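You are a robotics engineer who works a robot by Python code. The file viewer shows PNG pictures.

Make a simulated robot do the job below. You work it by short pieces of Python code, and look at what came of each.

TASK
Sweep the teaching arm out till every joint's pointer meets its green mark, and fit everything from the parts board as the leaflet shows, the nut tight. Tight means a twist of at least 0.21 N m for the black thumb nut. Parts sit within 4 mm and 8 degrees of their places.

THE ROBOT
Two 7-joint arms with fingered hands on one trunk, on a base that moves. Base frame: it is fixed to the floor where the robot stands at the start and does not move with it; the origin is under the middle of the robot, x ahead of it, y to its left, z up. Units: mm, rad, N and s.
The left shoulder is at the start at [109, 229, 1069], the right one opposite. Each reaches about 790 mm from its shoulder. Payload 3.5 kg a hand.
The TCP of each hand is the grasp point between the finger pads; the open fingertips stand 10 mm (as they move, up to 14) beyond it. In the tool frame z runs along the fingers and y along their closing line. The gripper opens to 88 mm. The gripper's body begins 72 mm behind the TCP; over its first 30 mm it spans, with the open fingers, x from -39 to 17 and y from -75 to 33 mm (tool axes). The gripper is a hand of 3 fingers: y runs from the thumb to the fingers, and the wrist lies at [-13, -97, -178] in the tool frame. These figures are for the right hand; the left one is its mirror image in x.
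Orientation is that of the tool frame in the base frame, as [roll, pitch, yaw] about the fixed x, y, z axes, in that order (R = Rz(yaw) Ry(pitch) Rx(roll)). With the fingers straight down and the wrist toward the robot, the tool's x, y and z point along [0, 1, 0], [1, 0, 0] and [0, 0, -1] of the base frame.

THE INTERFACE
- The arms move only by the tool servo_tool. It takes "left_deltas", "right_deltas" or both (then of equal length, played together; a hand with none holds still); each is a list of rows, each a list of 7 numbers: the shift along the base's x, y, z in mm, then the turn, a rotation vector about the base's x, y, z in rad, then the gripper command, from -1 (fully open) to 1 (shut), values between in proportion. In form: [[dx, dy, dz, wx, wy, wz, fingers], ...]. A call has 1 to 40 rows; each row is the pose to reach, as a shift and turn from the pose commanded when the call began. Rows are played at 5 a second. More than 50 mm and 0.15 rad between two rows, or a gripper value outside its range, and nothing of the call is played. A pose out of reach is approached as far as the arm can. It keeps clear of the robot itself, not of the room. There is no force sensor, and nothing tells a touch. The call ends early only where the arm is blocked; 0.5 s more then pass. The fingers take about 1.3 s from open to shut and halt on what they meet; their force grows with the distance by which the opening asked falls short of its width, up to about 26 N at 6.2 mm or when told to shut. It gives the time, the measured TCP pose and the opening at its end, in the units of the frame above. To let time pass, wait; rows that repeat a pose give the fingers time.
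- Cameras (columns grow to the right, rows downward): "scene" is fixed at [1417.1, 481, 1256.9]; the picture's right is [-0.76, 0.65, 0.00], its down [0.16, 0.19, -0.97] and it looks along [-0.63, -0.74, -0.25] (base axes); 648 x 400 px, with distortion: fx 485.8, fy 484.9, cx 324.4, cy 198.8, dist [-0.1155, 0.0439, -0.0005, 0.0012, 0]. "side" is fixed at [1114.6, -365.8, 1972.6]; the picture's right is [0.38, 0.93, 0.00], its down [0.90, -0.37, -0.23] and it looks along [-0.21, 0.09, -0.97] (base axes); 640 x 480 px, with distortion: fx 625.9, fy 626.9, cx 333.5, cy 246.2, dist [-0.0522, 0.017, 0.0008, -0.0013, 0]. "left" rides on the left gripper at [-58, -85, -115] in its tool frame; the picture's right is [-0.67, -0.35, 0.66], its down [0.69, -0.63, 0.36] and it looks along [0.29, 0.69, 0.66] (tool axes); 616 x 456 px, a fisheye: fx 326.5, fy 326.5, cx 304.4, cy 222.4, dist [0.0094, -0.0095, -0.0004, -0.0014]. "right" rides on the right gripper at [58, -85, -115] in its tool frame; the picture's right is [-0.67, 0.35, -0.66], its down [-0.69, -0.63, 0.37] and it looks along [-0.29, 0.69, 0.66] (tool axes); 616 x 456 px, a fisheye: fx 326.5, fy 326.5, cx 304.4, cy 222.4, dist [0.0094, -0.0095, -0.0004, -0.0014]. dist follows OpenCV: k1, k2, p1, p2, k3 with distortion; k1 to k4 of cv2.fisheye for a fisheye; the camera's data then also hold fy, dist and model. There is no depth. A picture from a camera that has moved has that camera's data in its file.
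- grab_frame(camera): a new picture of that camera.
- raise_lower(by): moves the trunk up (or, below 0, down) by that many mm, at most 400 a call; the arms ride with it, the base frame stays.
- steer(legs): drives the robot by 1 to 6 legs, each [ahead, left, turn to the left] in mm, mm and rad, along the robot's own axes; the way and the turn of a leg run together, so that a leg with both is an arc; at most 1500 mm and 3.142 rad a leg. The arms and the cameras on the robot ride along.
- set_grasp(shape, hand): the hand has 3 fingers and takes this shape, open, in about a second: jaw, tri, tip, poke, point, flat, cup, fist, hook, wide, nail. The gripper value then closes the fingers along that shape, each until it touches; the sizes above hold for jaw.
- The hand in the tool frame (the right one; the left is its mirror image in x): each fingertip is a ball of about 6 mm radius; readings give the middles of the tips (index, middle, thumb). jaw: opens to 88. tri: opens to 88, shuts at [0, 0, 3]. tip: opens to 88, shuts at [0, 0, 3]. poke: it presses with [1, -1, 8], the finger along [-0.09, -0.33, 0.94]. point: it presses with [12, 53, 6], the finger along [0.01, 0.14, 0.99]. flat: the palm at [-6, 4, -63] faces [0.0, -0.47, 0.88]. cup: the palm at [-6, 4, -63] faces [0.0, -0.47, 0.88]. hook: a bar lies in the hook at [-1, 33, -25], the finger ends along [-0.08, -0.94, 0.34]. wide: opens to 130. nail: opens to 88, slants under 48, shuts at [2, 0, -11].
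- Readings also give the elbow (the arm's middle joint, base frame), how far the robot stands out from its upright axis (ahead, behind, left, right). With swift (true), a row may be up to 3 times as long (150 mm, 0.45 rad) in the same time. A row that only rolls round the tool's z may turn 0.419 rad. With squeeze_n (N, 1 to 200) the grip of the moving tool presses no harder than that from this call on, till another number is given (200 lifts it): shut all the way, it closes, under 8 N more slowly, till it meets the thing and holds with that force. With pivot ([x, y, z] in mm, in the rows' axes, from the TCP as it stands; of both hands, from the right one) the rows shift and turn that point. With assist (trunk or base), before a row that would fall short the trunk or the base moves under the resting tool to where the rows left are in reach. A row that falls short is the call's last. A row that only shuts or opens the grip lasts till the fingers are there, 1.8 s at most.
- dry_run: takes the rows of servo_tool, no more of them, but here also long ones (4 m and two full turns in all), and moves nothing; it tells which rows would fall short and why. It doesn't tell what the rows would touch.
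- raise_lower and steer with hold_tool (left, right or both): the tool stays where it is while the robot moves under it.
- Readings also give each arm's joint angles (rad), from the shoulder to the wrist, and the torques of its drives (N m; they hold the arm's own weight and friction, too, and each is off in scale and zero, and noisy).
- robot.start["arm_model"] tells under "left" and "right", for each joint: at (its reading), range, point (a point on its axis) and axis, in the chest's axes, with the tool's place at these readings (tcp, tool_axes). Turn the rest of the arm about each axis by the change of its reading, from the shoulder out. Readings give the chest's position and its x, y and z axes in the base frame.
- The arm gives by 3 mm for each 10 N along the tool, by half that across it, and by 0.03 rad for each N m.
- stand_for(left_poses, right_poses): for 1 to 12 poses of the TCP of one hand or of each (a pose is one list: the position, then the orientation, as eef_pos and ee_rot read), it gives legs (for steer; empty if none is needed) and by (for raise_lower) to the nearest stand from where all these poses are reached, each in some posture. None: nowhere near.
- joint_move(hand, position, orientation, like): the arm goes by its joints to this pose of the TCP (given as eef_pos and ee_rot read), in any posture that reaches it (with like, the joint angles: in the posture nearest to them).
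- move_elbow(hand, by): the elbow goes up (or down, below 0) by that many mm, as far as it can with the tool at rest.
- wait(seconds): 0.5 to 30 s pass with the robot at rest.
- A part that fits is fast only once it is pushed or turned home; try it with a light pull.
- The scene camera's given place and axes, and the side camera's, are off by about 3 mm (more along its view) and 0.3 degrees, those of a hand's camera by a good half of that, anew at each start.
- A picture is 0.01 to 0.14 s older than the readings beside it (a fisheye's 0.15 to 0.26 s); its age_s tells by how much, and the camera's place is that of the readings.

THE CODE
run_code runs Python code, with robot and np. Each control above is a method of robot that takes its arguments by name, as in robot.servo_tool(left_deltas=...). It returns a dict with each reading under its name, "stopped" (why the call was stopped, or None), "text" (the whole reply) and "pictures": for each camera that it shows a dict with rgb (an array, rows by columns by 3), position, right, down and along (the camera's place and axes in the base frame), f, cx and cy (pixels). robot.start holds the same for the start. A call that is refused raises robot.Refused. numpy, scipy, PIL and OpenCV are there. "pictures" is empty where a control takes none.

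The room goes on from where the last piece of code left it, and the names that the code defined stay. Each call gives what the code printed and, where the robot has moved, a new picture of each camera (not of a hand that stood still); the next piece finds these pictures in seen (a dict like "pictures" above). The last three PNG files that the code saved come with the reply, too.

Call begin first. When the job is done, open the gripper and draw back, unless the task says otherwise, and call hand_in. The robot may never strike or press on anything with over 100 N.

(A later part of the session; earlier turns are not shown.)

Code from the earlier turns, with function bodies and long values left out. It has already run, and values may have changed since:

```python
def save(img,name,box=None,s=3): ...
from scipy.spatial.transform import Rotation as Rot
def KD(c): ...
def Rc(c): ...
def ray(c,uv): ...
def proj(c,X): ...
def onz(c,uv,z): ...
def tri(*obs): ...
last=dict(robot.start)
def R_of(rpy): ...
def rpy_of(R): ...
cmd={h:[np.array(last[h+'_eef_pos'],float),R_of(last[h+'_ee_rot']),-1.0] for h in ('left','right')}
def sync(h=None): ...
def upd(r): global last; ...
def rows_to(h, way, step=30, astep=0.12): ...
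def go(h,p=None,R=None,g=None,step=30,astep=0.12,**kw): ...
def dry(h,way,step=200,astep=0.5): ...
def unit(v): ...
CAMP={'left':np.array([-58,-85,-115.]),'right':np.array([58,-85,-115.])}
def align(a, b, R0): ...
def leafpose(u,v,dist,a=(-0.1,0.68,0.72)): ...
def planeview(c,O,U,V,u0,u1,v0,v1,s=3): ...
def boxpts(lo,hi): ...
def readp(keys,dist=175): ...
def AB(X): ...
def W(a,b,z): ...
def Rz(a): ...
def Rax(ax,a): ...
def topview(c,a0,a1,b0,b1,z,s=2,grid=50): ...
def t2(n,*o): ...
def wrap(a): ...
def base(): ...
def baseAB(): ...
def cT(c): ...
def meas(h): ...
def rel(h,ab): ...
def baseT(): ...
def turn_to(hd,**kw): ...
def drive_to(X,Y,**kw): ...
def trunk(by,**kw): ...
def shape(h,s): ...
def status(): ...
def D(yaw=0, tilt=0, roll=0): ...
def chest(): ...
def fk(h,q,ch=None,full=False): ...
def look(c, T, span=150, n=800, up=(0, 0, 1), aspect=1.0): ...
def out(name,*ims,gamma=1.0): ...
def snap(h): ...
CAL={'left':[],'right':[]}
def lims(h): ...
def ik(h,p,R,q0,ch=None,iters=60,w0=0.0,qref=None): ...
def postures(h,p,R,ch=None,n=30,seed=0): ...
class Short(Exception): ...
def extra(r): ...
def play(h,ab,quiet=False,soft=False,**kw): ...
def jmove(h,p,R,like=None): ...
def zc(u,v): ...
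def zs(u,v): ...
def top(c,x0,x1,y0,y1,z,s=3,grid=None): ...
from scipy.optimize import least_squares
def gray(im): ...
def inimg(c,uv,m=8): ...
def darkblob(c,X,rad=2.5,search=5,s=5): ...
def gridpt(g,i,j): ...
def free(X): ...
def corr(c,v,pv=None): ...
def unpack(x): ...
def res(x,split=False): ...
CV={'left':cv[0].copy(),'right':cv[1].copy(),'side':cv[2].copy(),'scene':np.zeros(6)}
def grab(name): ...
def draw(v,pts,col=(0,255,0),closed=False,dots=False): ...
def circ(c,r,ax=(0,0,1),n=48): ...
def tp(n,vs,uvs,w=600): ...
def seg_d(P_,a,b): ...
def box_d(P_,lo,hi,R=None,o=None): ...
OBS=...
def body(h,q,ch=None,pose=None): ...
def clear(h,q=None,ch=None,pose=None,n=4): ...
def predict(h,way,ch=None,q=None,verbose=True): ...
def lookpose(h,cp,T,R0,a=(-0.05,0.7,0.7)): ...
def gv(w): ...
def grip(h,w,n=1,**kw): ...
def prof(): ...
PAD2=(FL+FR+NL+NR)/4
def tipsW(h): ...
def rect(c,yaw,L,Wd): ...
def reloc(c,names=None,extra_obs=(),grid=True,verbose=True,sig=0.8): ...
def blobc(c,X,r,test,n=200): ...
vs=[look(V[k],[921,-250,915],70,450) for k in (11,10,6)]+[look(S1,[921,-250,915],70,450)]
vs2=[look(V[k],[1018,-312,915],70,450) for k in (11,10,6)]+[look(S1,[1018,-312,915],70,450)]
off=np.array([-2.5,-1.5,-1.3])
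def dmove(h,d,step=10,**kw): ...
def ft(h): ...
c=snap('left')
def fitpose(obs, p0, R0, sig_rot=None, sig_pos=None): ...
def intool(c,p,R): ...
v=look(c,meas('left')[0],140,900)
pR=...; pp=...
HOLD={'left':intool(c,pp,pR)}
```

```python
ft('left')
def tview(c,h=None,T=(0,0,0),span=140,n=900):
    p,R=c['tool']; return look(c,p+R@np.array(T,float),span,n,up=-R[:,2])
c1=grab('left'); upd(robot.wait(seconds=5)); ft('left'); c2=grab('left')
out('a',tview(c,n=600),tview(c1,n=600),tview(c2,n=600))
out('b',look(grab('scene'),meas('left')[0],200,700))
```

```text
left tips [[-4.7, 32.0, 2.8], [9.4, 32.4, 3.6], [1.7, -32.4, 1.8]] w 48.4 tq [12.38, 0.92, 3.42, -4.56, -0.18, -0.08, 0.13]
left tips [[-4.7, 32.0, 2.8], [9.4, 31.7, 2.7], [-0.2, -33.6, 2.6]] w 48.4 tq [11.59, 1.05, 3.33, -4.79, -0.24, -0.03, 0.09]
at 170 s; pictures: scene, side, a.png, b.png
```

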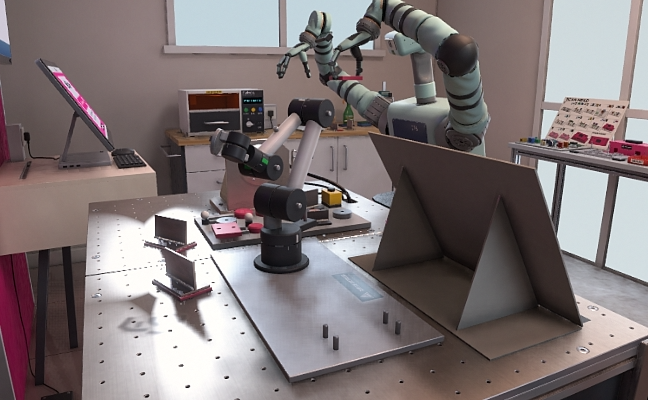

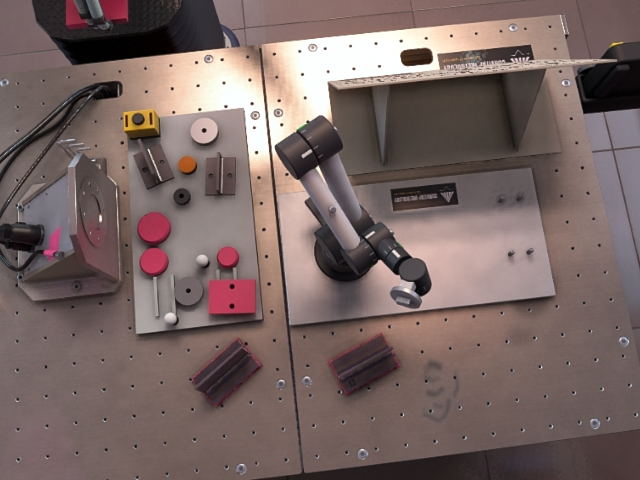

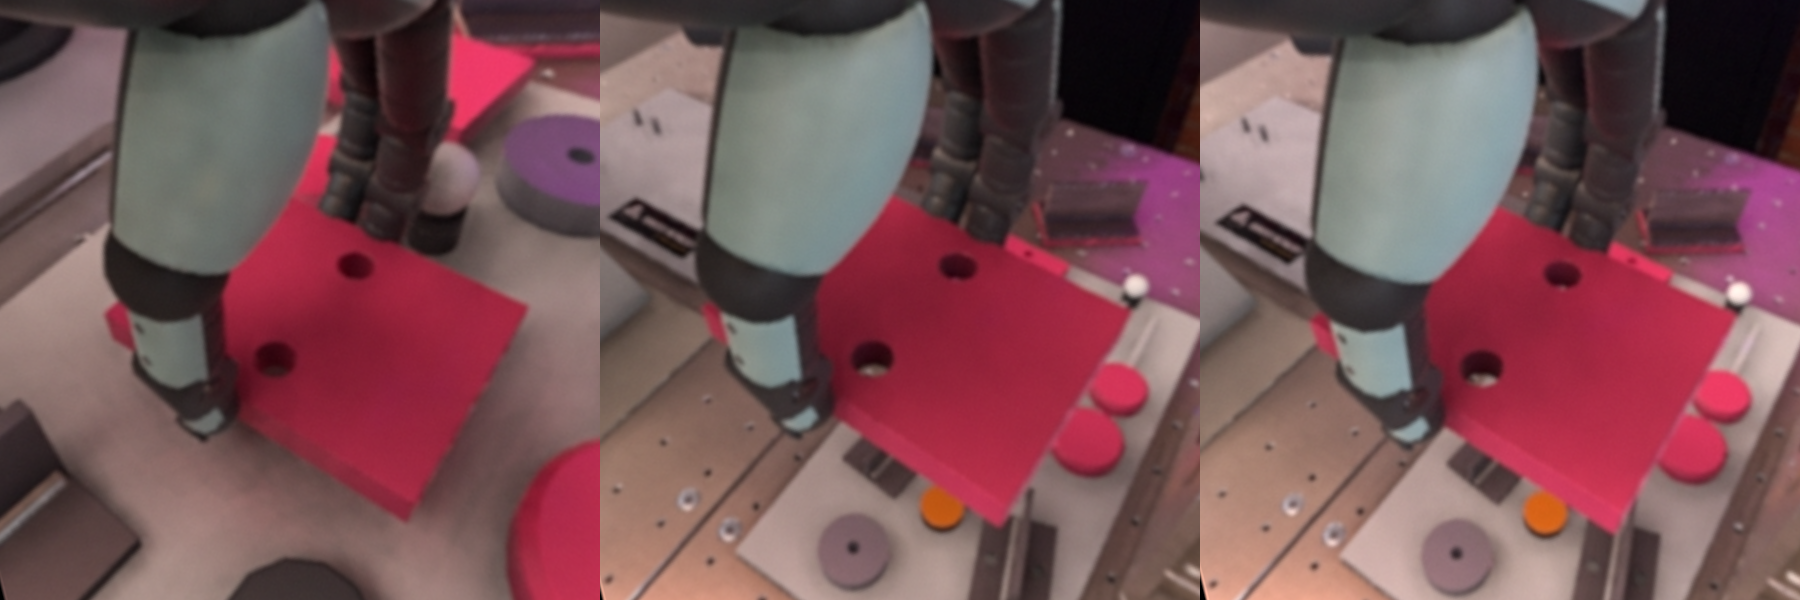

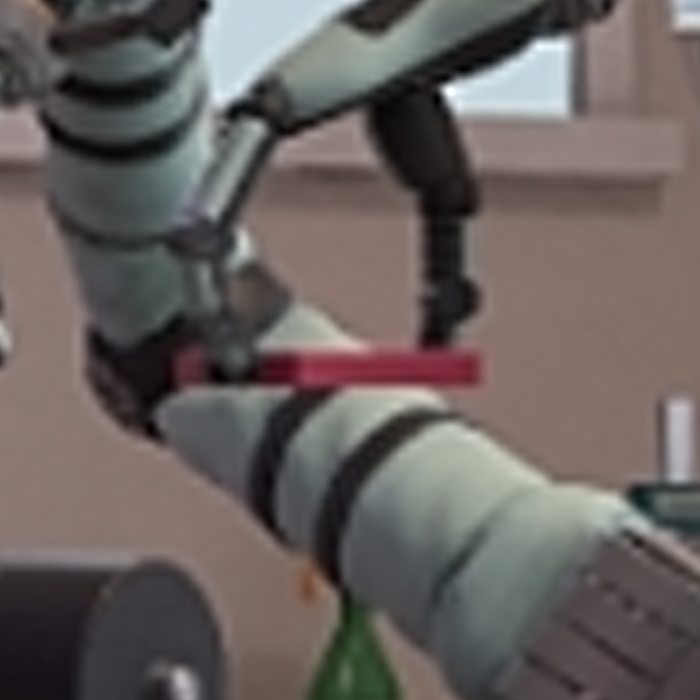

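```python
MOUNT={}
for h in CAL:
    ps=np.array([c['tool'][1].T@(c['position']-c['tool'][0]) for c in CAL[h]]); Rs=Rot.from_matrix([c['tool'][1].T@Rc(c) for c in CAL[h]])
    print(h,ps.mean(0),ps.std(0),np.degrees((Rs*Rs.mean().inv()).as_rotvec().std(0)))
    MOUNT[h]=(ps.mean(0),Rs.mean().as_matrix())
def grab(name):
    r=robot.grab_frame(camera=name); c=cT(r['pictures'][name]); c['name']=name
    if name in cmd:
        R=Rc(c)@MOUNT[name][1].T
        c['tool']=(c['position']-R@MOUNT[name][0],R); c['cmd']=(cmd[name][0].copy(),cmd[name][1].copy())
    return corr(c,CV[name])
print(grab('left')['tool'][0],meas('left')[0])
go('left',[560,-200,1260],D(0))
drive_to(224,-100)
status()
predict('right',[([750,-280,1150],D(-5)),([900,-230,1030],D(-5)),([992,-203,960],D(-5)),([992,-203,910],D(-5))])
```

```text
left [ -58.05  -84.63 -115.79] [0.99 0.97 0.73] [0.05 0.09 0.09]
right [  57.49  -84.96 -115.79] [0.88 1.43 0.85] [0.11 0.09 0.08]
[ 637.97 -300.66 1249.85] [ 638.39 -299.44 1252.2 ]
left at [ 557.15 -199.99 1261.8 ] err [-2.85  0.01  1.8 ] rerr [ 0.23 -0.15 -0.08] w 48.4 t 171.6
base [ 225.65 -103.47   -0.38]
left [ 560.8   125.03 1260.7 ] w 48.7 jaw elbow [ 410.84  372.01 1281.7 ] q [2.466, 1.585, -1.08, 2.08, 2.868, -2.37, 2.023]
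right [ 619.96 -392.86 1251.4 ] w 87.9 jaw elbow [ 388.11 -591.54 1254.3 ] q [2.292, 1.698, -1.112, 1.946, 2.609, -2.194, 1.593]
base [ 225.65 -103.47   -0.38] chest [ 258.27  -98.96 1100.7 ] [-181.0, 274.0]
pred right err 7.8 margin 0.03 q [ 1.77  0.16 -1.26  0.06  1.59 -1.08  0.71] elbow [ 606.64 -248.83 1099.81] [(38, 'fore', 'fixture'), (45, 'cam', 'tarm'), (48, 'upper', 'fixture'), (62, 'palm', 'table')]
at 174 s; pictures: scene, right, left, side
```

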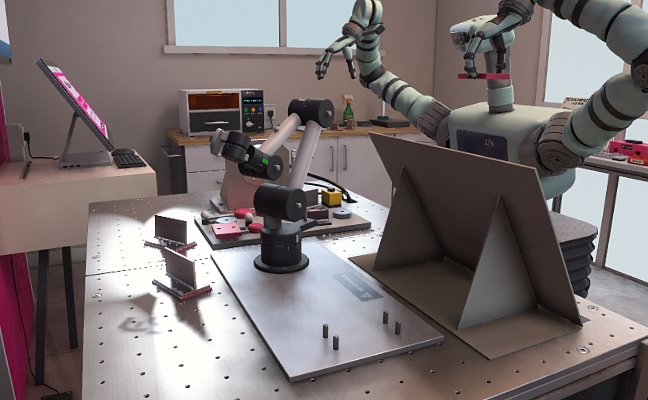

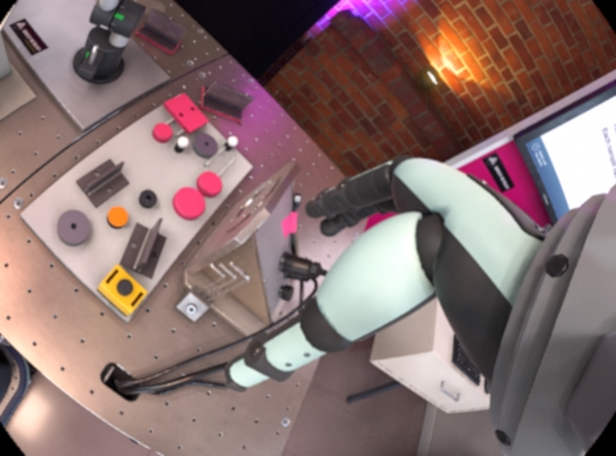

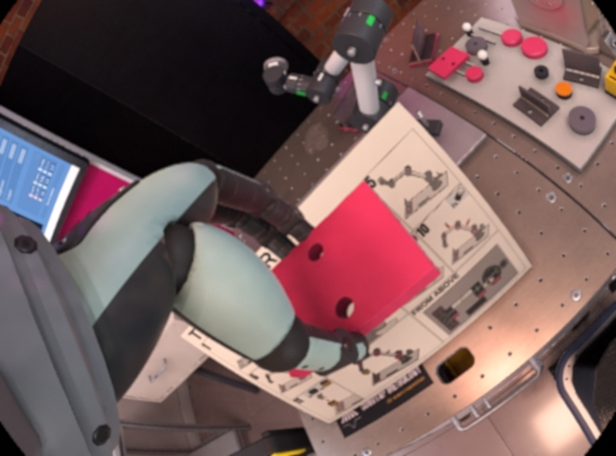

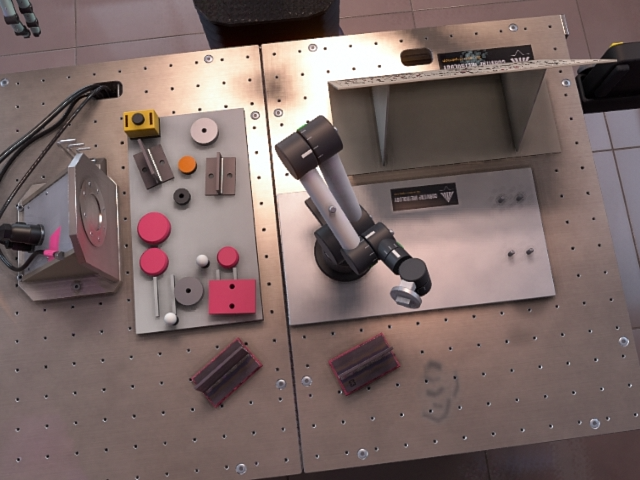

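```python
for h in MOUNT: MOUNT[h]=(CAMP[h]+[0,0,-0.5],MOUNT[h][1])
MEANM={'left':np.array([-58.05,-84.63,-115.79]),'right':np.array([57.49,-84.96,-115.79])}
def grab(name):
    r=robot.grab_frame(camera=name); c=cT(r['pictures'][name]); c['name']=name
    if name in cmd:
        R=Rc(c)@MOUNT[name][1].T; p=c['position']-R@MOUNT[name][0]
        p2,R2=meas(name)
        if np.linalg.norm(p-p2)<6:
            p=(p+p2)/2; R=Rot.from_matrix([R,R2]).mean().as_matrix()
        c['position']=p+R@MOUNT[name][0]; c['right'],c['down'],c['along']=(R@MOUNT[name][1]).T
        c['tool']=(p,R); c['cmd']=(cmd[name][0].copy(),cmd[name][1].copy())
    return corr(c,CV[name])
go('left',[600,130,1270],D(0,10))
go('right',[700,-330,1230],D(-5))
trunk(-90)
status(); print(clear('left'),clear('right'))
predict('right',[([750,-280,1100],D(-5)),([900,-230,1030],D(-5)),([992,-203,960],D(-5)),([992,-203,910],D(-5))])
```

```text
left at [ 598.89  131.1  1270.9 ] err [-1.11  1.1   0.9 ] rerr [0.06 0.17 0.15] w 48.7 t 175.2
right at [ 699.23 -330.89 1228.9 ] err [-0.77 -0.89 -1.1 ] rerr [ 0.01  0.09 -0.12] w 87.9 t 177.1
chest [300.84 -97.66 999.  ] [-91.0, 364.0]
left [ 597.39  130.88 1181.7 ] w 48.6 jaw elbow [ 440.39  376.68 1174.7 ] q [2.761, 1.63, -1.127, 2.105, 2.793, -2.391, 2.035]
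right [ 697.32 -331.12 1140.7 ] w 87.9 jaw elbow [ 481.45 -555.29 1172.4 ] q [2.546, 1.501, -1.26, 1.904, 2.524, -2.206, 1.831]
base [ 225.68 -103.56   -0.38] chest [300.84 -97.66 999.  ] [-91.0, 364.0]
[(142, 'upper', 'table'), (156, 'palm', 'leaflet'), (156, 'palm', 'sup1'), (211, 'upper', 'leaflet')] [(107, 'palm', 'fixture'), (141, 'upper', 'table'), (154, 'wrist', 'fixture'), (175, 'fore', 'fixture')]
pred right err 0.0 margin 0.42 q [ 1.98  0.64 -1.26  0.89  1.61 -1.47  1.25] elbow [ 657.01 -364.39 1048.5 ] [(-8, 'fore', 'fixture'), (0, 'upper', 'fixture'), (47, 'cam', 'tarm'), (63, 'palm', 'table')]
at 179 s; pictures: scene, right, left, side
```

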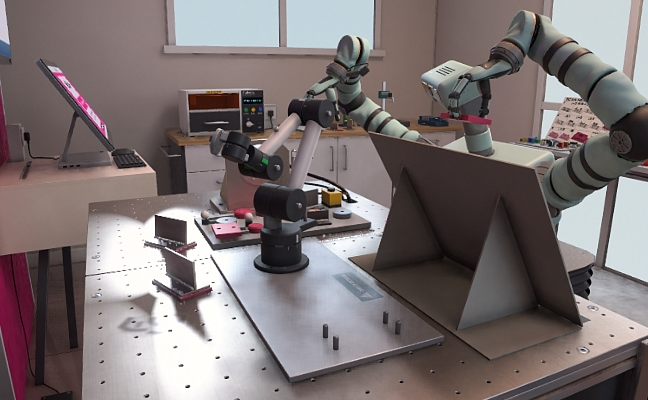

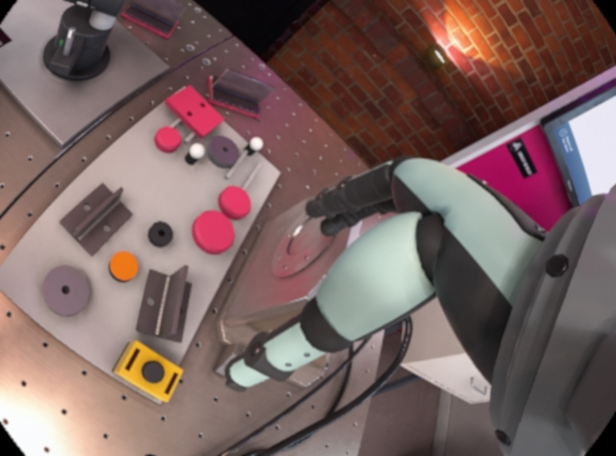

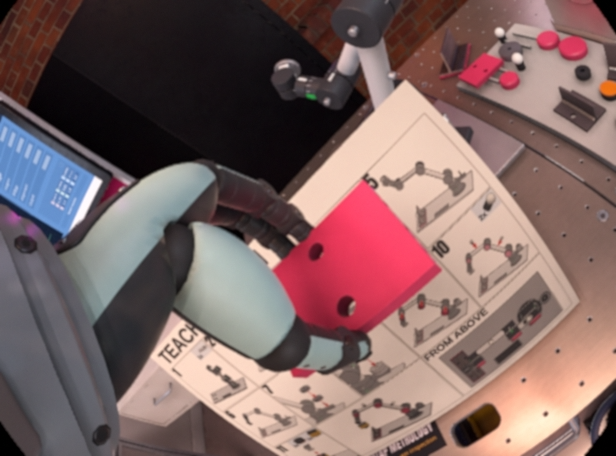

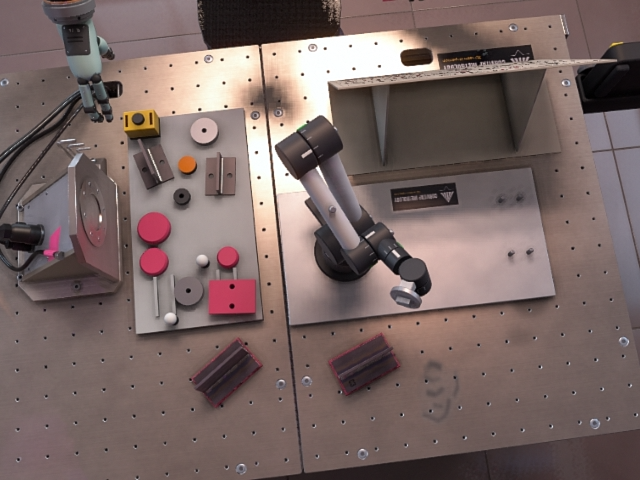

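```python
C=grab('scene'); d=ray(C,(421,80)); print('head front',C['position']+d*(-98-C['position'][1])/d[1])
drive_to(225,-20)
predict('right',[([750,-260,1100],D(-5)),([900,-230,1030],D(-5)),([992,-203,960],D(-5)),([992,-203,910],D(-5))])
go('right',[750,-260,1100],D(-5),gv(70)); print(clear('right'))
go('right',[900,-230,1030],D(-5)); print(clear('right'))
c1=reloc(snap('right'),['p1a','p1b','w1','nut'])
status()
```

```text
head front [ 551.63  -98.   1243.46]
base [224.27 -14.24  -0.9 ]
pred right err 0.0 margin 0.43 q [ 1.92  0.84 -1.24  1.01  1.64 -1.43  1.14] elbow [ 643.65 -341.51 1046.6 ] [(19, 'fore', 'fixture'), (25, 'upper', 'fixture'), (44, 'cam', 'tarm'), (63, 'palm', 'table')]
right at [ 749.7  -259.85 1099.2 ] err [-0.3   0.15 -0.8 ] rerr [ 0.01  0.15 -0.12] w 66.8 t 181.6
[(123, 'cam', 'tarm'), (130, 'palm', 'fixture'), (131, 'palm', 'tarm'), (132, 'fore', 'fixture')]
right at [ 900.61 -230.4  1030.  ] err [ 0.61 -0.4  -0.  ] rerr [ 0.07  0.09 -0.12] w 69.3 t 183.4
[(33, 'fore', 'fixture'), (42, 'cam', 'tarm'), (54, 'upper', 'fixture'), (80, 'fore', 'tarm')]
reloc n 8 [0.26 0.63 0.12] [ 0.   -0.01  0.06] rms 0.1336073836281998 tcp [ 901.23 -230.14 1030.33] tcp-cmd [ 1.23 -0.14  0.33]
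left [ 599.71  215.13 1179.9 ] w 49.2 jaw elbow [ 441.98  462.39 1175.8 ] q [2.761, 1.63, -1.129, 2.105, 2.794, -2.391, 2.037]
right [ 900.61 -230.4  1030.  ] w 69.3 jaw elbow [ 591.5  -408.65 1109.5 ] q [2.108, 1.138, -1.213, 1.414, 1.918, -1.77, 1.386]
base [224.23 -14.46  -0.9 ] chest [301.91 -12.3  998.5 ] [-91.0, 363.0]
at 184 s; pictures: scene, right, left, side
```

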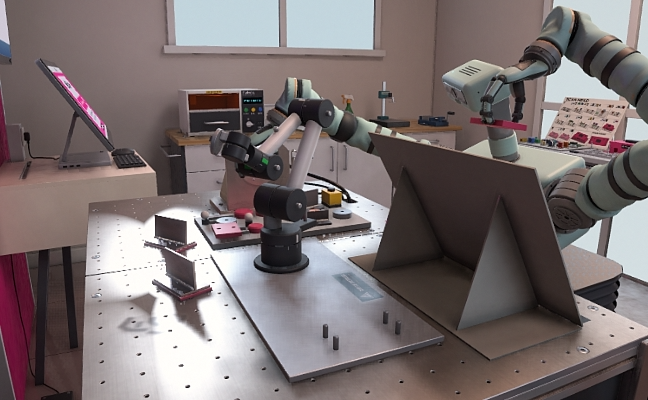

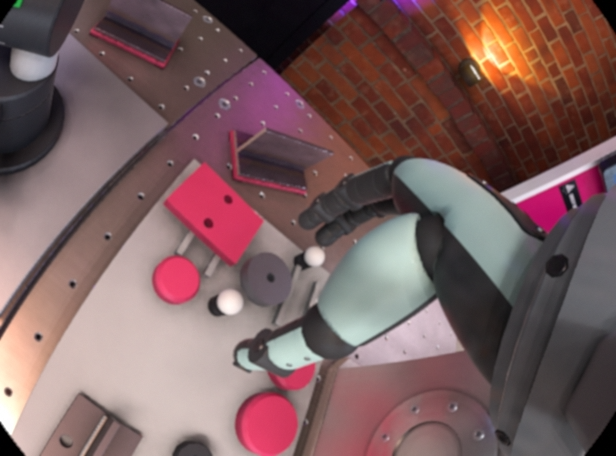

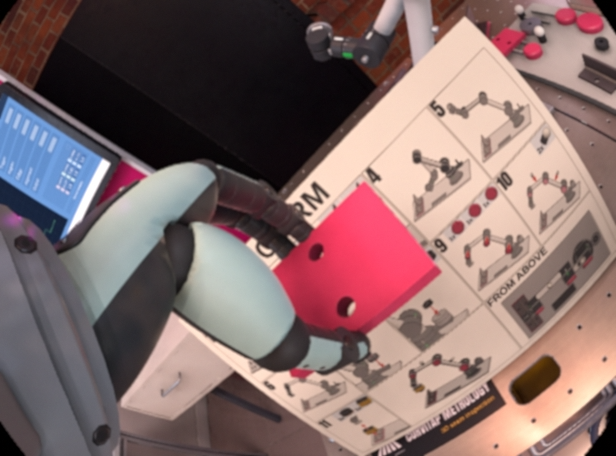

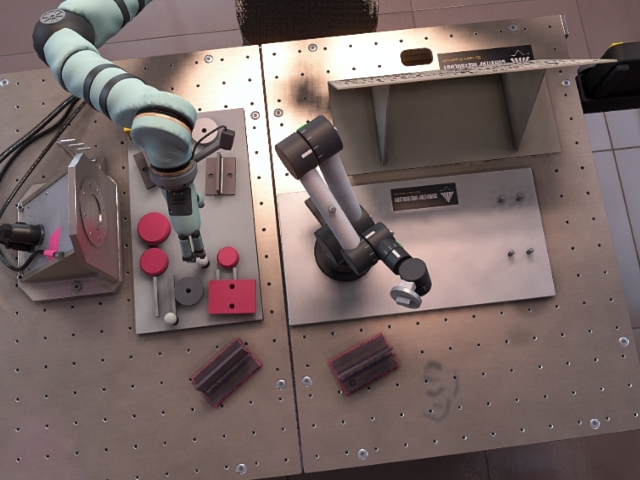

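```python
OBS['fixture']=lambda P_:np.minimum(box_d(P_,[760,-580,880],[955,-398,1088]),box_d(P_,[695,-510,880],[760,-415,1020]))
go('right',[992,-203,960],D(-5),gv(68)); print(clear('right'))
c2=reloc(snap('right'),['p1a','p1b','w1'])
vs=[look(c,[992,-203,910],130,700) for c in (c1,c2)]
out('a',*vs)
```

```text
right at [ 992.72 -201.89  961.6 ] err [0.72 1.11 1.6 ] rerr [-0.16  0.16 -0.07] w 67.7 t 185.2
[(56, 'upper', 'fixture'), (63, 'fore', 'fixture'), (65, 'cam', 'tarm'), (88, 'fore', 'tarm')]
reloc n 9 [ 1.03 -0.5  -0.84] [-0.02  0.    0.  ] rms 0.3328444758590146 tcp [ 993.79 -202.33  959.64] tcp-cmd [ 1.79  0.67 -0.36]
at 186 s; pictures: scene, right, side, a.png
```

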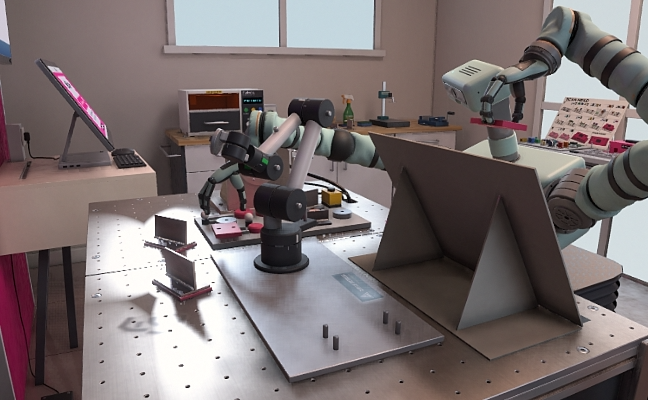

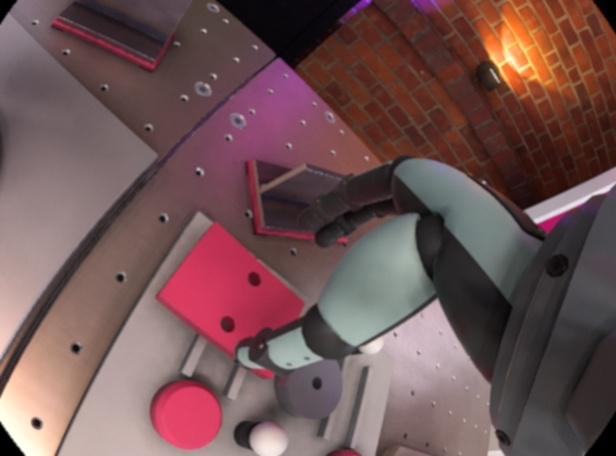

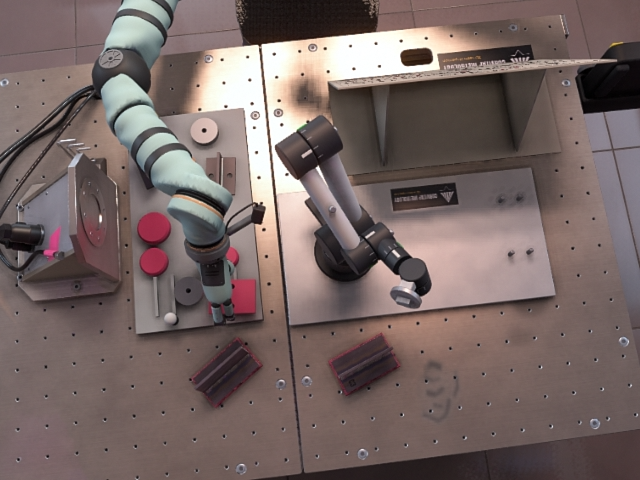

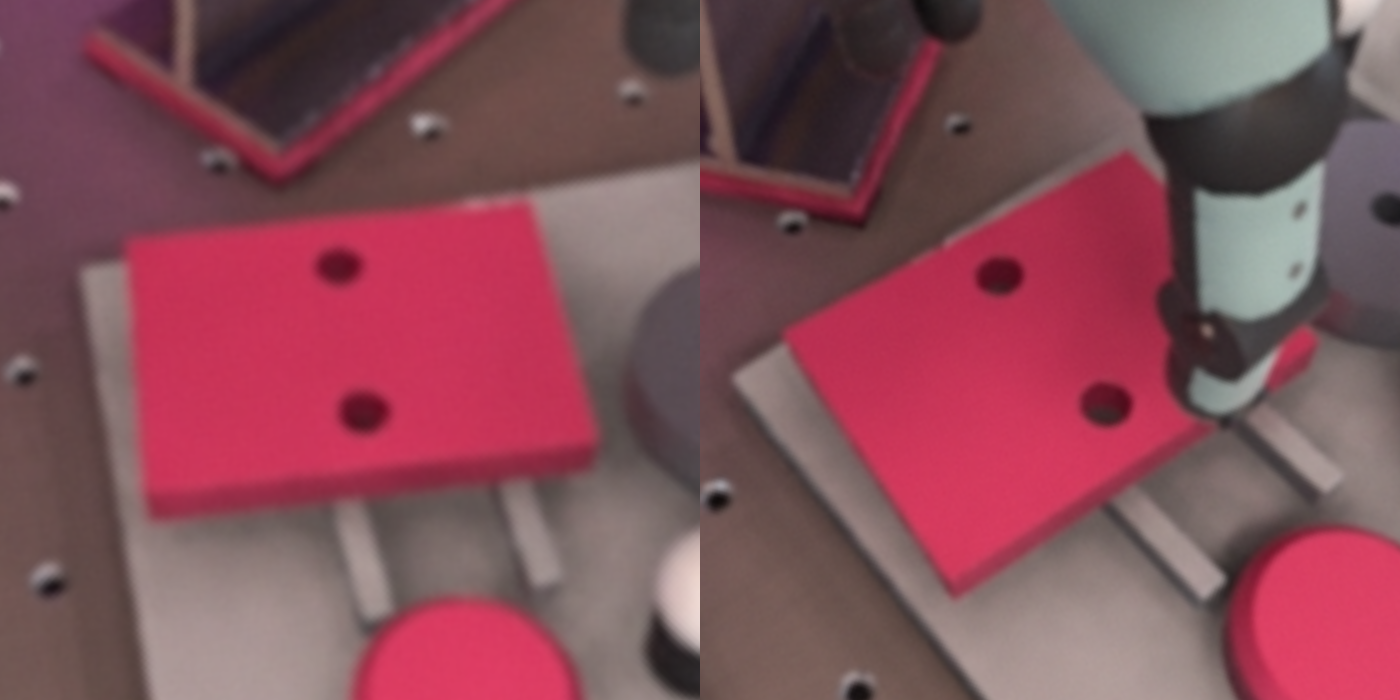

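```python
a,b=vs
pp,pR=fitpose([(a,(28.8,39.8,0),(126,241)),(a,(28.8,-39.8,0),(533,202)),(a,(-28.8,39.8,0),(146,492)),(a,(-28.8,-39.8,0),(599,439)),(a,(17,0,0),(339,266)),(a,(-17,0,0),(363,411)),
 (b,(28.8,39.8,0),(84,332)),(b,(28.8,-39.8,0),(429,150)),(b,(-28.8,39.8,0),(253,576)),(b,(-28.8,-39.8,0),(618,337)),(b,(17,0,0),(299,275)),(b,(-17,0,0),(406,403))],np.array([992,-203,912.]),np.eye(3))
yaw=np.degrees(rpy_of(pR))[2]
off=np.array([1.3,0.7,0.3])
tg=pp+pR@[0,-3,0]
go('right',tg-off+[0,0,15],D(yaw),step=10)
go('right',tg-off+[0,0,-0.7],step=5)
c=reloc(snap('right'),['p1a','p1b','w1']); ft('right')
out('a',tview(c))
```

```text
fit p [ 992.51 -203.69  913.41] rpy [ 0.54  0.67 -4.35] res mm [0.28 0.3  0.19 0.24 0.21 0.57 0.23 0.34 0.63 0.34 0.05 0.32]
right at [ 990.57 -206.04  928.2 ] err [-0.41  1.35  0.12] rerr [-0.16  0.1   0.08] w 67.7 t 186.9
right at [ 990.77 -205.98  912.5 ] err [-0.21  1.4   0.12] rerr [-0.05  0.1   0.08] w 67.7 t 188.6
reloc n 6 [ 0.95 -0.15  0.28] [-0.04  0.02  0.04] rms 0.3659197906302481 tcp [ 991.97 -206.79  913.3 ] tcp-cmd [0.99 0.59 0.93]
right tips [[4.4, 40.0, 4.6], [-9.1, 40.5, 2.5], [-0.5, -40.5, 2.1]] w 67.7 tq [16.42, 5.17, 5.18, 0.25, -0.21, 0.07, 0.01]
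at 189 s; pictures: scene, right, side, a.png
```

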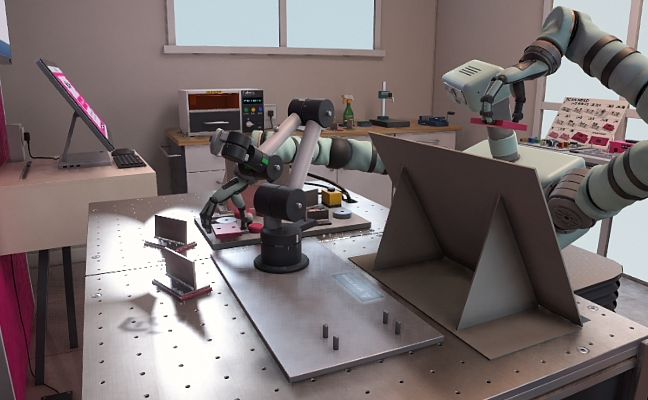

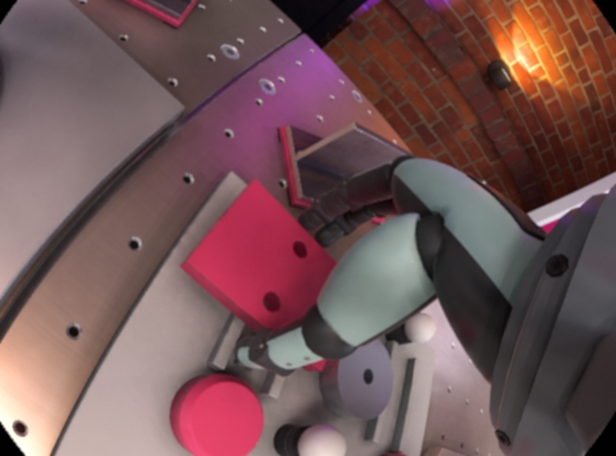

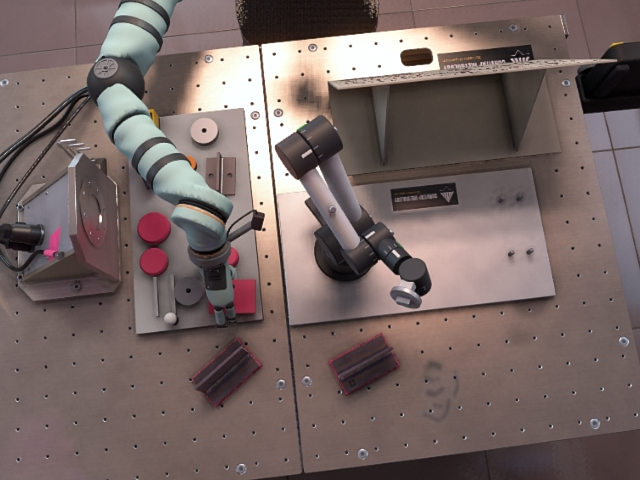

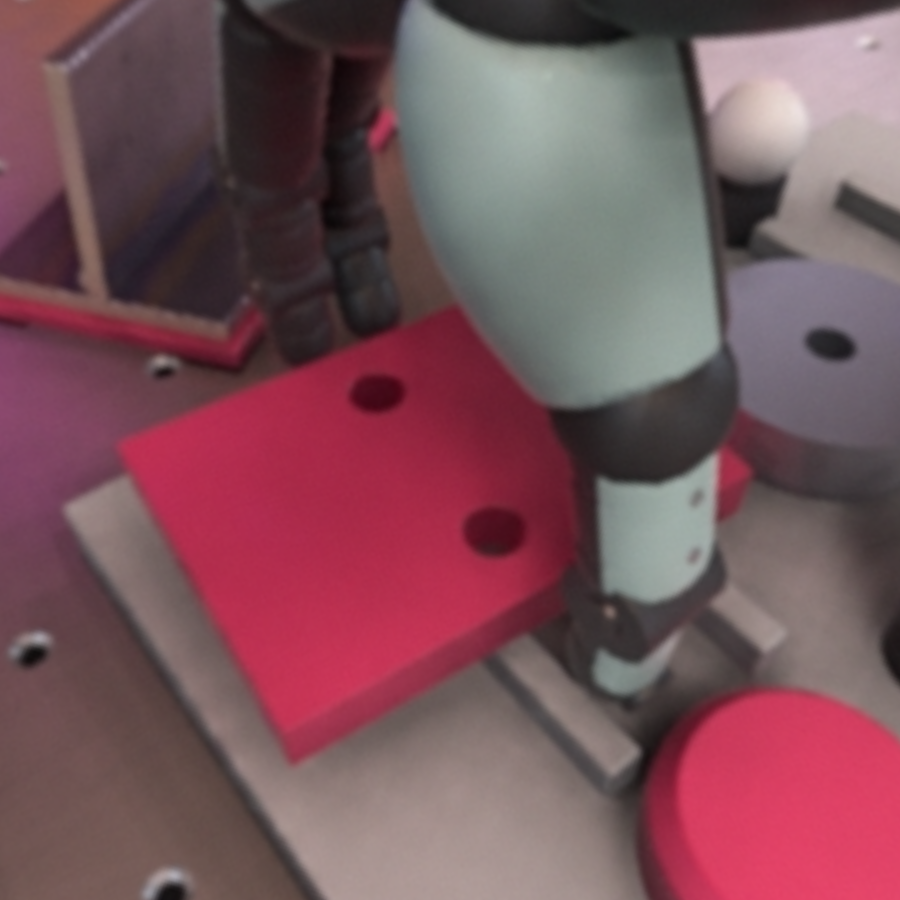

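```python
dmove('right',[0,0,-0.5])
grip('right',0,1,squeeze_n=16); ft('right')
dmove('right',[0,0,25],step=5); ft('right')
c=snap('right'); out('a',tview(c))
if last['right_grip_width']>40:
    go('right',[900,-240,1020]); go('right',[720,-280,1130],D(0,5)); ft('right')
```

```text
right at [ 990.67 -206.01  912.6 ] err [-0.31  1.37  0.72] rerr [-0.05  0.1   0.08] w 67.7 t 189.3
right at [ 990.67 -206.01  912.5 ] err [-0.31  1.37  0.62] rerr [-0.05  0.1   0.08] w 53.1 t 190.4
right tips [[5.1, 32.7, 4.4], [-8.8, 32.7, 2.6], [-0.4, -32.9, 1.8]] w 53.1 tq [15.57, 5.02, 5.35, 0.04, -0.26, 0.12, -0.04]
right at [ 990.96 -205.93  937.8 ] err [-0.02  1.45  0.92] rerr [-0.16  0.1   0.08] w 52.0 t 191.8
right tips [[5.1, 32.7, 4.4], [-8.8, 32.7, 2.6], [-0.2, -32.0, 2.9]] w 52.0 tq [16.31, 4.04, 5.18, 0.04, -0.22, 0.21, -0.01]
right at [ 898.84 -239.54 1019.  ] err [-1.16  0.46 -1.  ] rerr [-0.06 -0.02  0.08] w 52.3 t 193.8
right at [ 717.18 -280.02 1131.5 ] err [-2.82 -0.02  1.5 ] rerr [-0.   -0.02 -0.03] w 50.9 t 195.8
right tips [[5.1, 32.7, 4.4], [-9.8, 33.6, 4.2], [-0.2, -31.8, 2.5]] w 50.9 tq [7.76, -1.18, 4.35, -2.48, -0.25, -0.04, -0.03]
at 196 s; pictures: scene, right, side, a.png
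```

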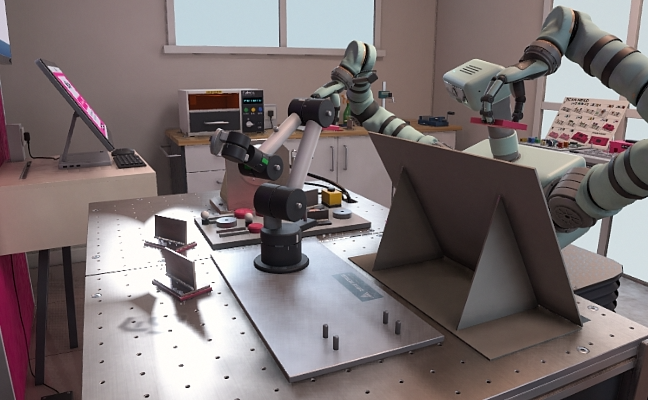

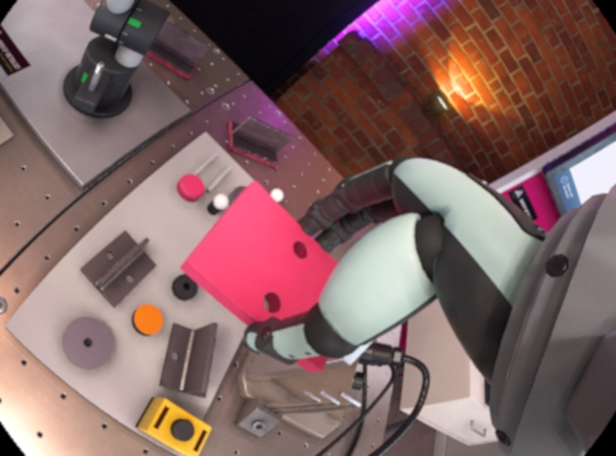

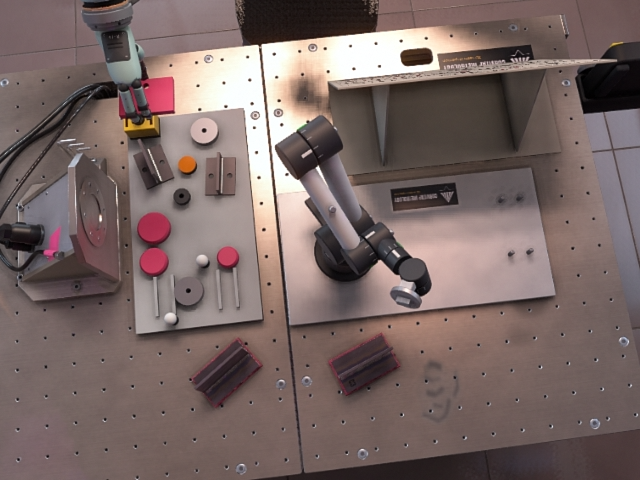

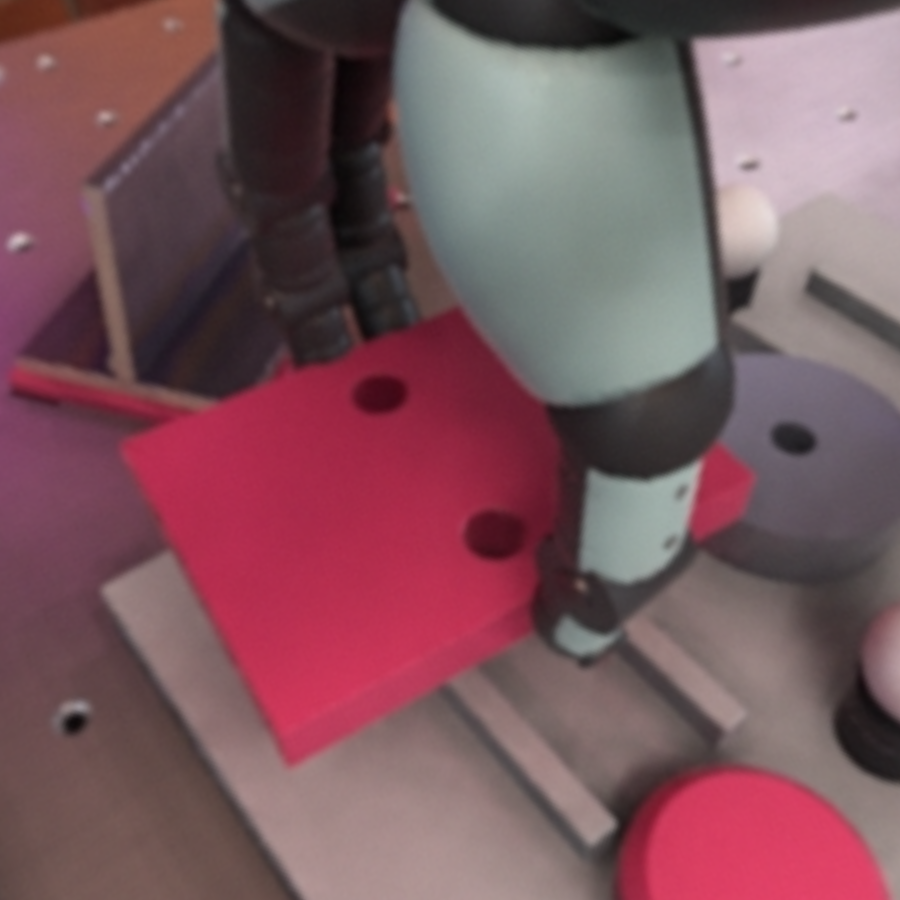

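```python
trunk(220)
go('right',[660,-240,1380],D(0,5)); go('left',[660,200,1380],D(0,5))
drive_to(130,-14); drive_to(130,1000); turn_to(-90); drive_to(500,1150)
status(); ft('left'); ft('right'); print(last['stands out'])
```

```text
chest [ 215.66  -13.57 1233.9 ] [-311.0, 143.0]
right at [ 656.7  -240.68 1382.3 ] err [-3.3  -0.68  2.3 ] rerr [ 0.06 -0.02  0.09] w 49.7 t 200.1
left at [ 659.01  199.68 1380.1 ] err [-0.99 -0.32  0.1 ] rerr [ 0.52 -0.13  0.2 ] w 49.2 t 201.2
base [126.67 -14.36  -0.5 ]
base [131.03 994.38  -0.38]
base [133.82 994.45 -90.11]
base [ 498.71 1146.57  -89.99]
left [ 714.14  718.92 1380.6 ] w 49.0 jaw elbow [ 944.31  960.79 1418.6 ] q [2.121, 1.395, -1.183, 1.869, 2.293, -1.974, 1.63]
right [ 272.85  714.62 1382.9 ] w 49.4 jaw elbow [  44.58  960.2  1413.2 ] q [2.072, 1.403, -1.127, 1.85, 2.293, -1.981, 1.59]
base [ 498.71 1146.57  -89.99] chest [ 496.63 1158.25 1234.4 ] [-310.0, 144.0]
left tips [[-5.4, 31.8, 3.5], [9.6, 31.9, 2.9], [-1.2, -33.5, 2.3]] w 49.0 tq [11.09, -0.77, 3.8, -4.62, -0.21, 0.17, 0.03]
right tips [[4.2, 31.7, 3.6], [-9.3, 33.1, 3.1], [0.1, -31.6, 2.9]] w 49.4 tq [8.3, -0.16, 4.68, -2.74, -0.41, 0.02, -0.05]
[489.0, 247.0, 514.0, 515.0]
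at 216 s; pictures: scene, right, left, side
```

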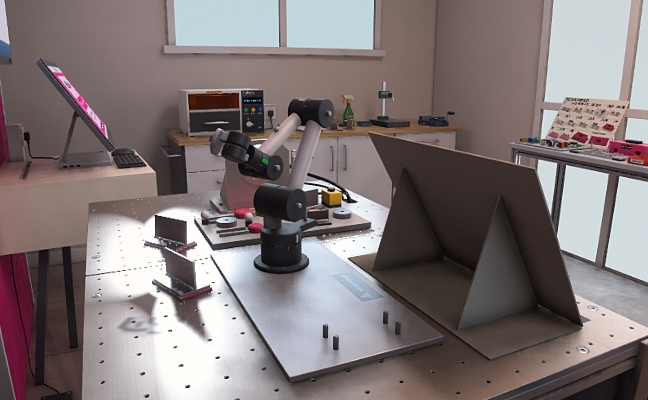

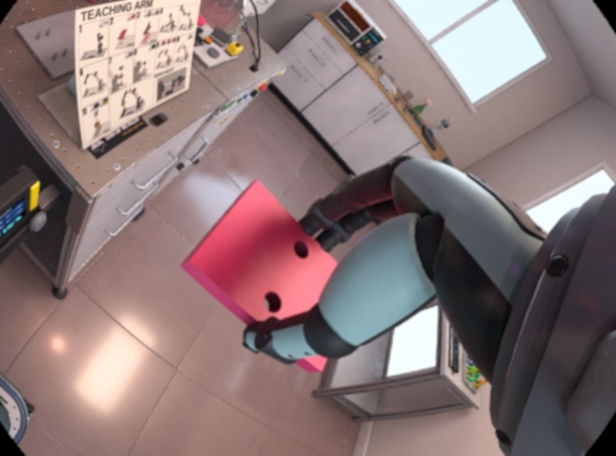

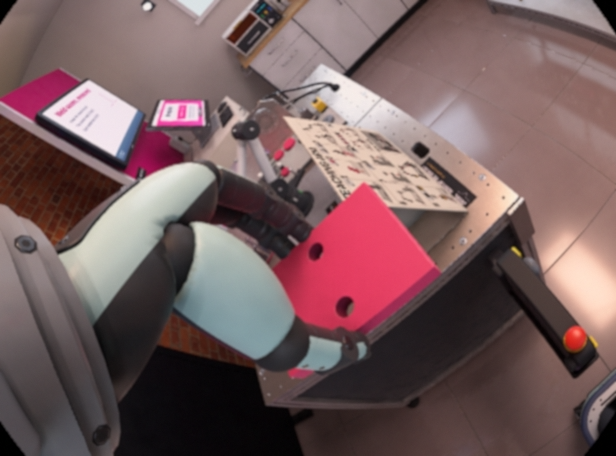

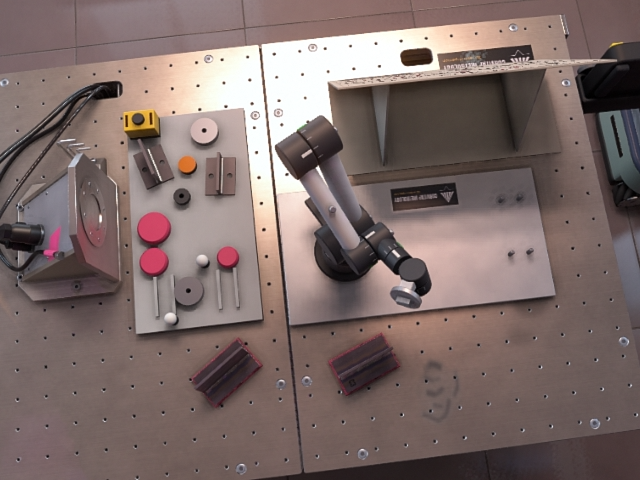

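```python
drive_to(865,1100); drive_to(885,790)
status(); print(extra(last))
```

```text
base [ 862.69 1102.14  -90.05]
base [891.44 788.22 -90.22]
left [1103.95  357.34 1380.3 ] w 49.0 jaw elbow [1337.39  604.5  1420.2 ] q [2.119, 1.393, -1.183, 1.868, 2.293, -1.974, 1.63]
right [ 664.07  355.73 1380.7 ] w 49.2 jaw elbow [ 433.17  602.54 1412.3 ] q [2.072, 1.403, -1.127, 1.85, 2.293, -1.981, 1.588]
base [891.44 788.22 -90.22] chest [ 888.07  798.59 1235.3 ] [-310.0, 145.0]
[]
at 221 s; pictures: scene, right, left, side
```

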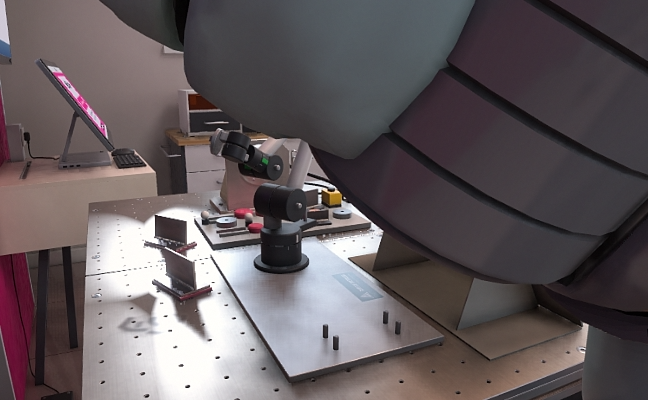

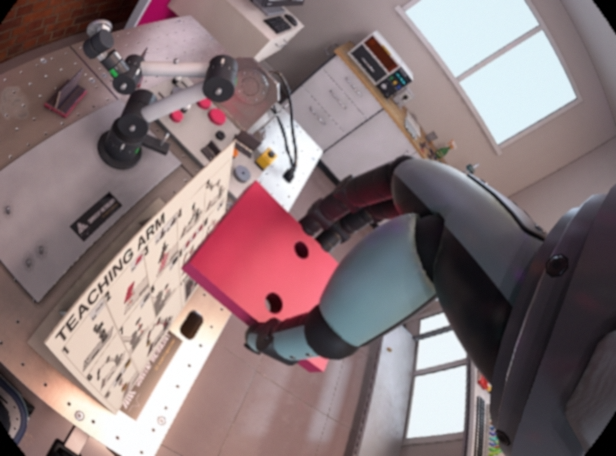

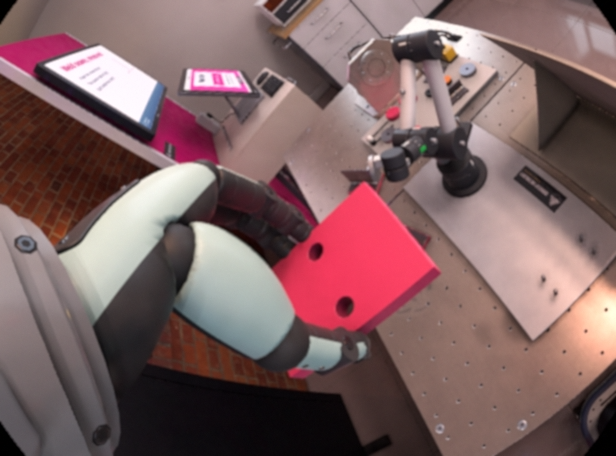

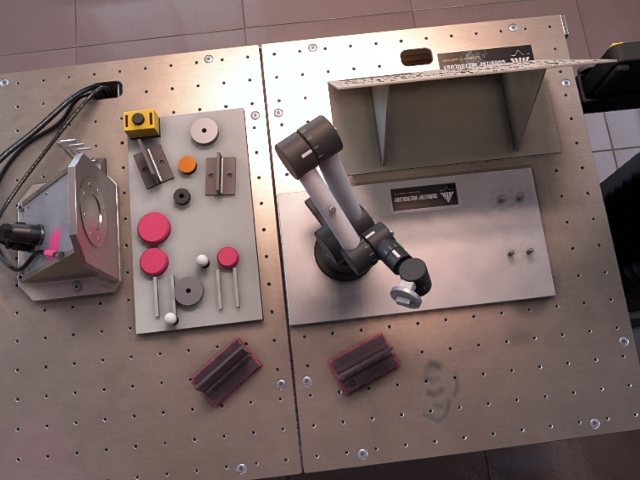

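```python
predict('left',[([1060,300,1000],D(-90)),([968,307,930],D(-90))])
predict('right',[([860,320,1300],D(-90)),([868,307,930],D(-90))])
PV=[]
for p,R in [([1080,330,1080],D(-90)),([1040,300,960],D(-90)),([1040,250,950],D(-130)),([1000,400,960],D(-60,10))]:
    go('left',p,R,step=40); PV.append(reloc(snap('left'),[]))
vs=[look(c,[968,307,900],80,450) for c in PV]; out('a',*vs)
vs2=[look(c,[868,307,900],80,450) for c in PV]; out('b',*vs2)
```

```text
pred left err 0.0 margin 0.34 q [ 1.29  0.75 -1.48  1.88  1.08 -1.52  2.06] elbow [1248.17  470.91 1188.51] [(83, 'palm', 'table'), (111, 'cam', 'sup2'), (128, 'wrist', 'table'), (139, 'cam', 'table')]
pred right err 0.0 margin 0.6 q [ 1.42  0.57 -1.58  1.76  1.14 -1.51  2.16] elbow [ 588.87  449.94 1205.13] [(-42, 'fore', 'leaflet'), (31, 'wrist', 'sup2'), (42, 'fore', 'sup2'), (45, 'palm', 'sup2')]
left at [1082.52  331.07 1079.  ] err [ 2.52  1.07 -1.  ] rerr [-0.38  0.17  0.08] w 48.7 t 223.4
reloc n 11 [-1.17  0.69 -0.07] [0.02 0.03 0.07] rms 0.2018212640523855 tcp [1081.07  332.13 1078.68] tcp-cmd [ 1.07  2.13 -1.32]
left at [1039.24  303.77  959.2 ] err [-0.76  3.77 -0.8 ] rerr [-0.38  0.06  0.08] w 48.7 t 225.7
reloc n 1 [-1.06 -0.25 -0.26] [-0.01  0.01  0.01] rms 0.08005695296910925 tcp [1038.67  303.15  959.44] tcp-cmd [-1.33  3.15 -0.56]
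left at [1039.47  253.3   949.6 ] err [-0.53  3.3  -0.4 ] rerr [-0.55  0.02 -0.15] w 48.7 t 228.5
reloc n 7 [-0.81  0.44 -0.39] [0.01 0.02 0.08] rms 0.164218850810408 tcp [1039.04  253.36  948.97] tcp-cmd [-0.96  3.36 -1.03]
left at [999.42 402.75 958.6 ] err [-0.58  2.75 -1.4 ] rerr [-0.22 -0.19 -0.24] w 48.7 t 233.4
reloc n 3 [-0.55 -0.23 -0.16] [-0.01  0.    0.02] rms 0.12227113762022775 tcp [999.36 402.23 959.36] tcp-cmd [-0.64  2.23 -0.64]
at 234 s; pictures: scene, right, left, side, a.png, b.png
```

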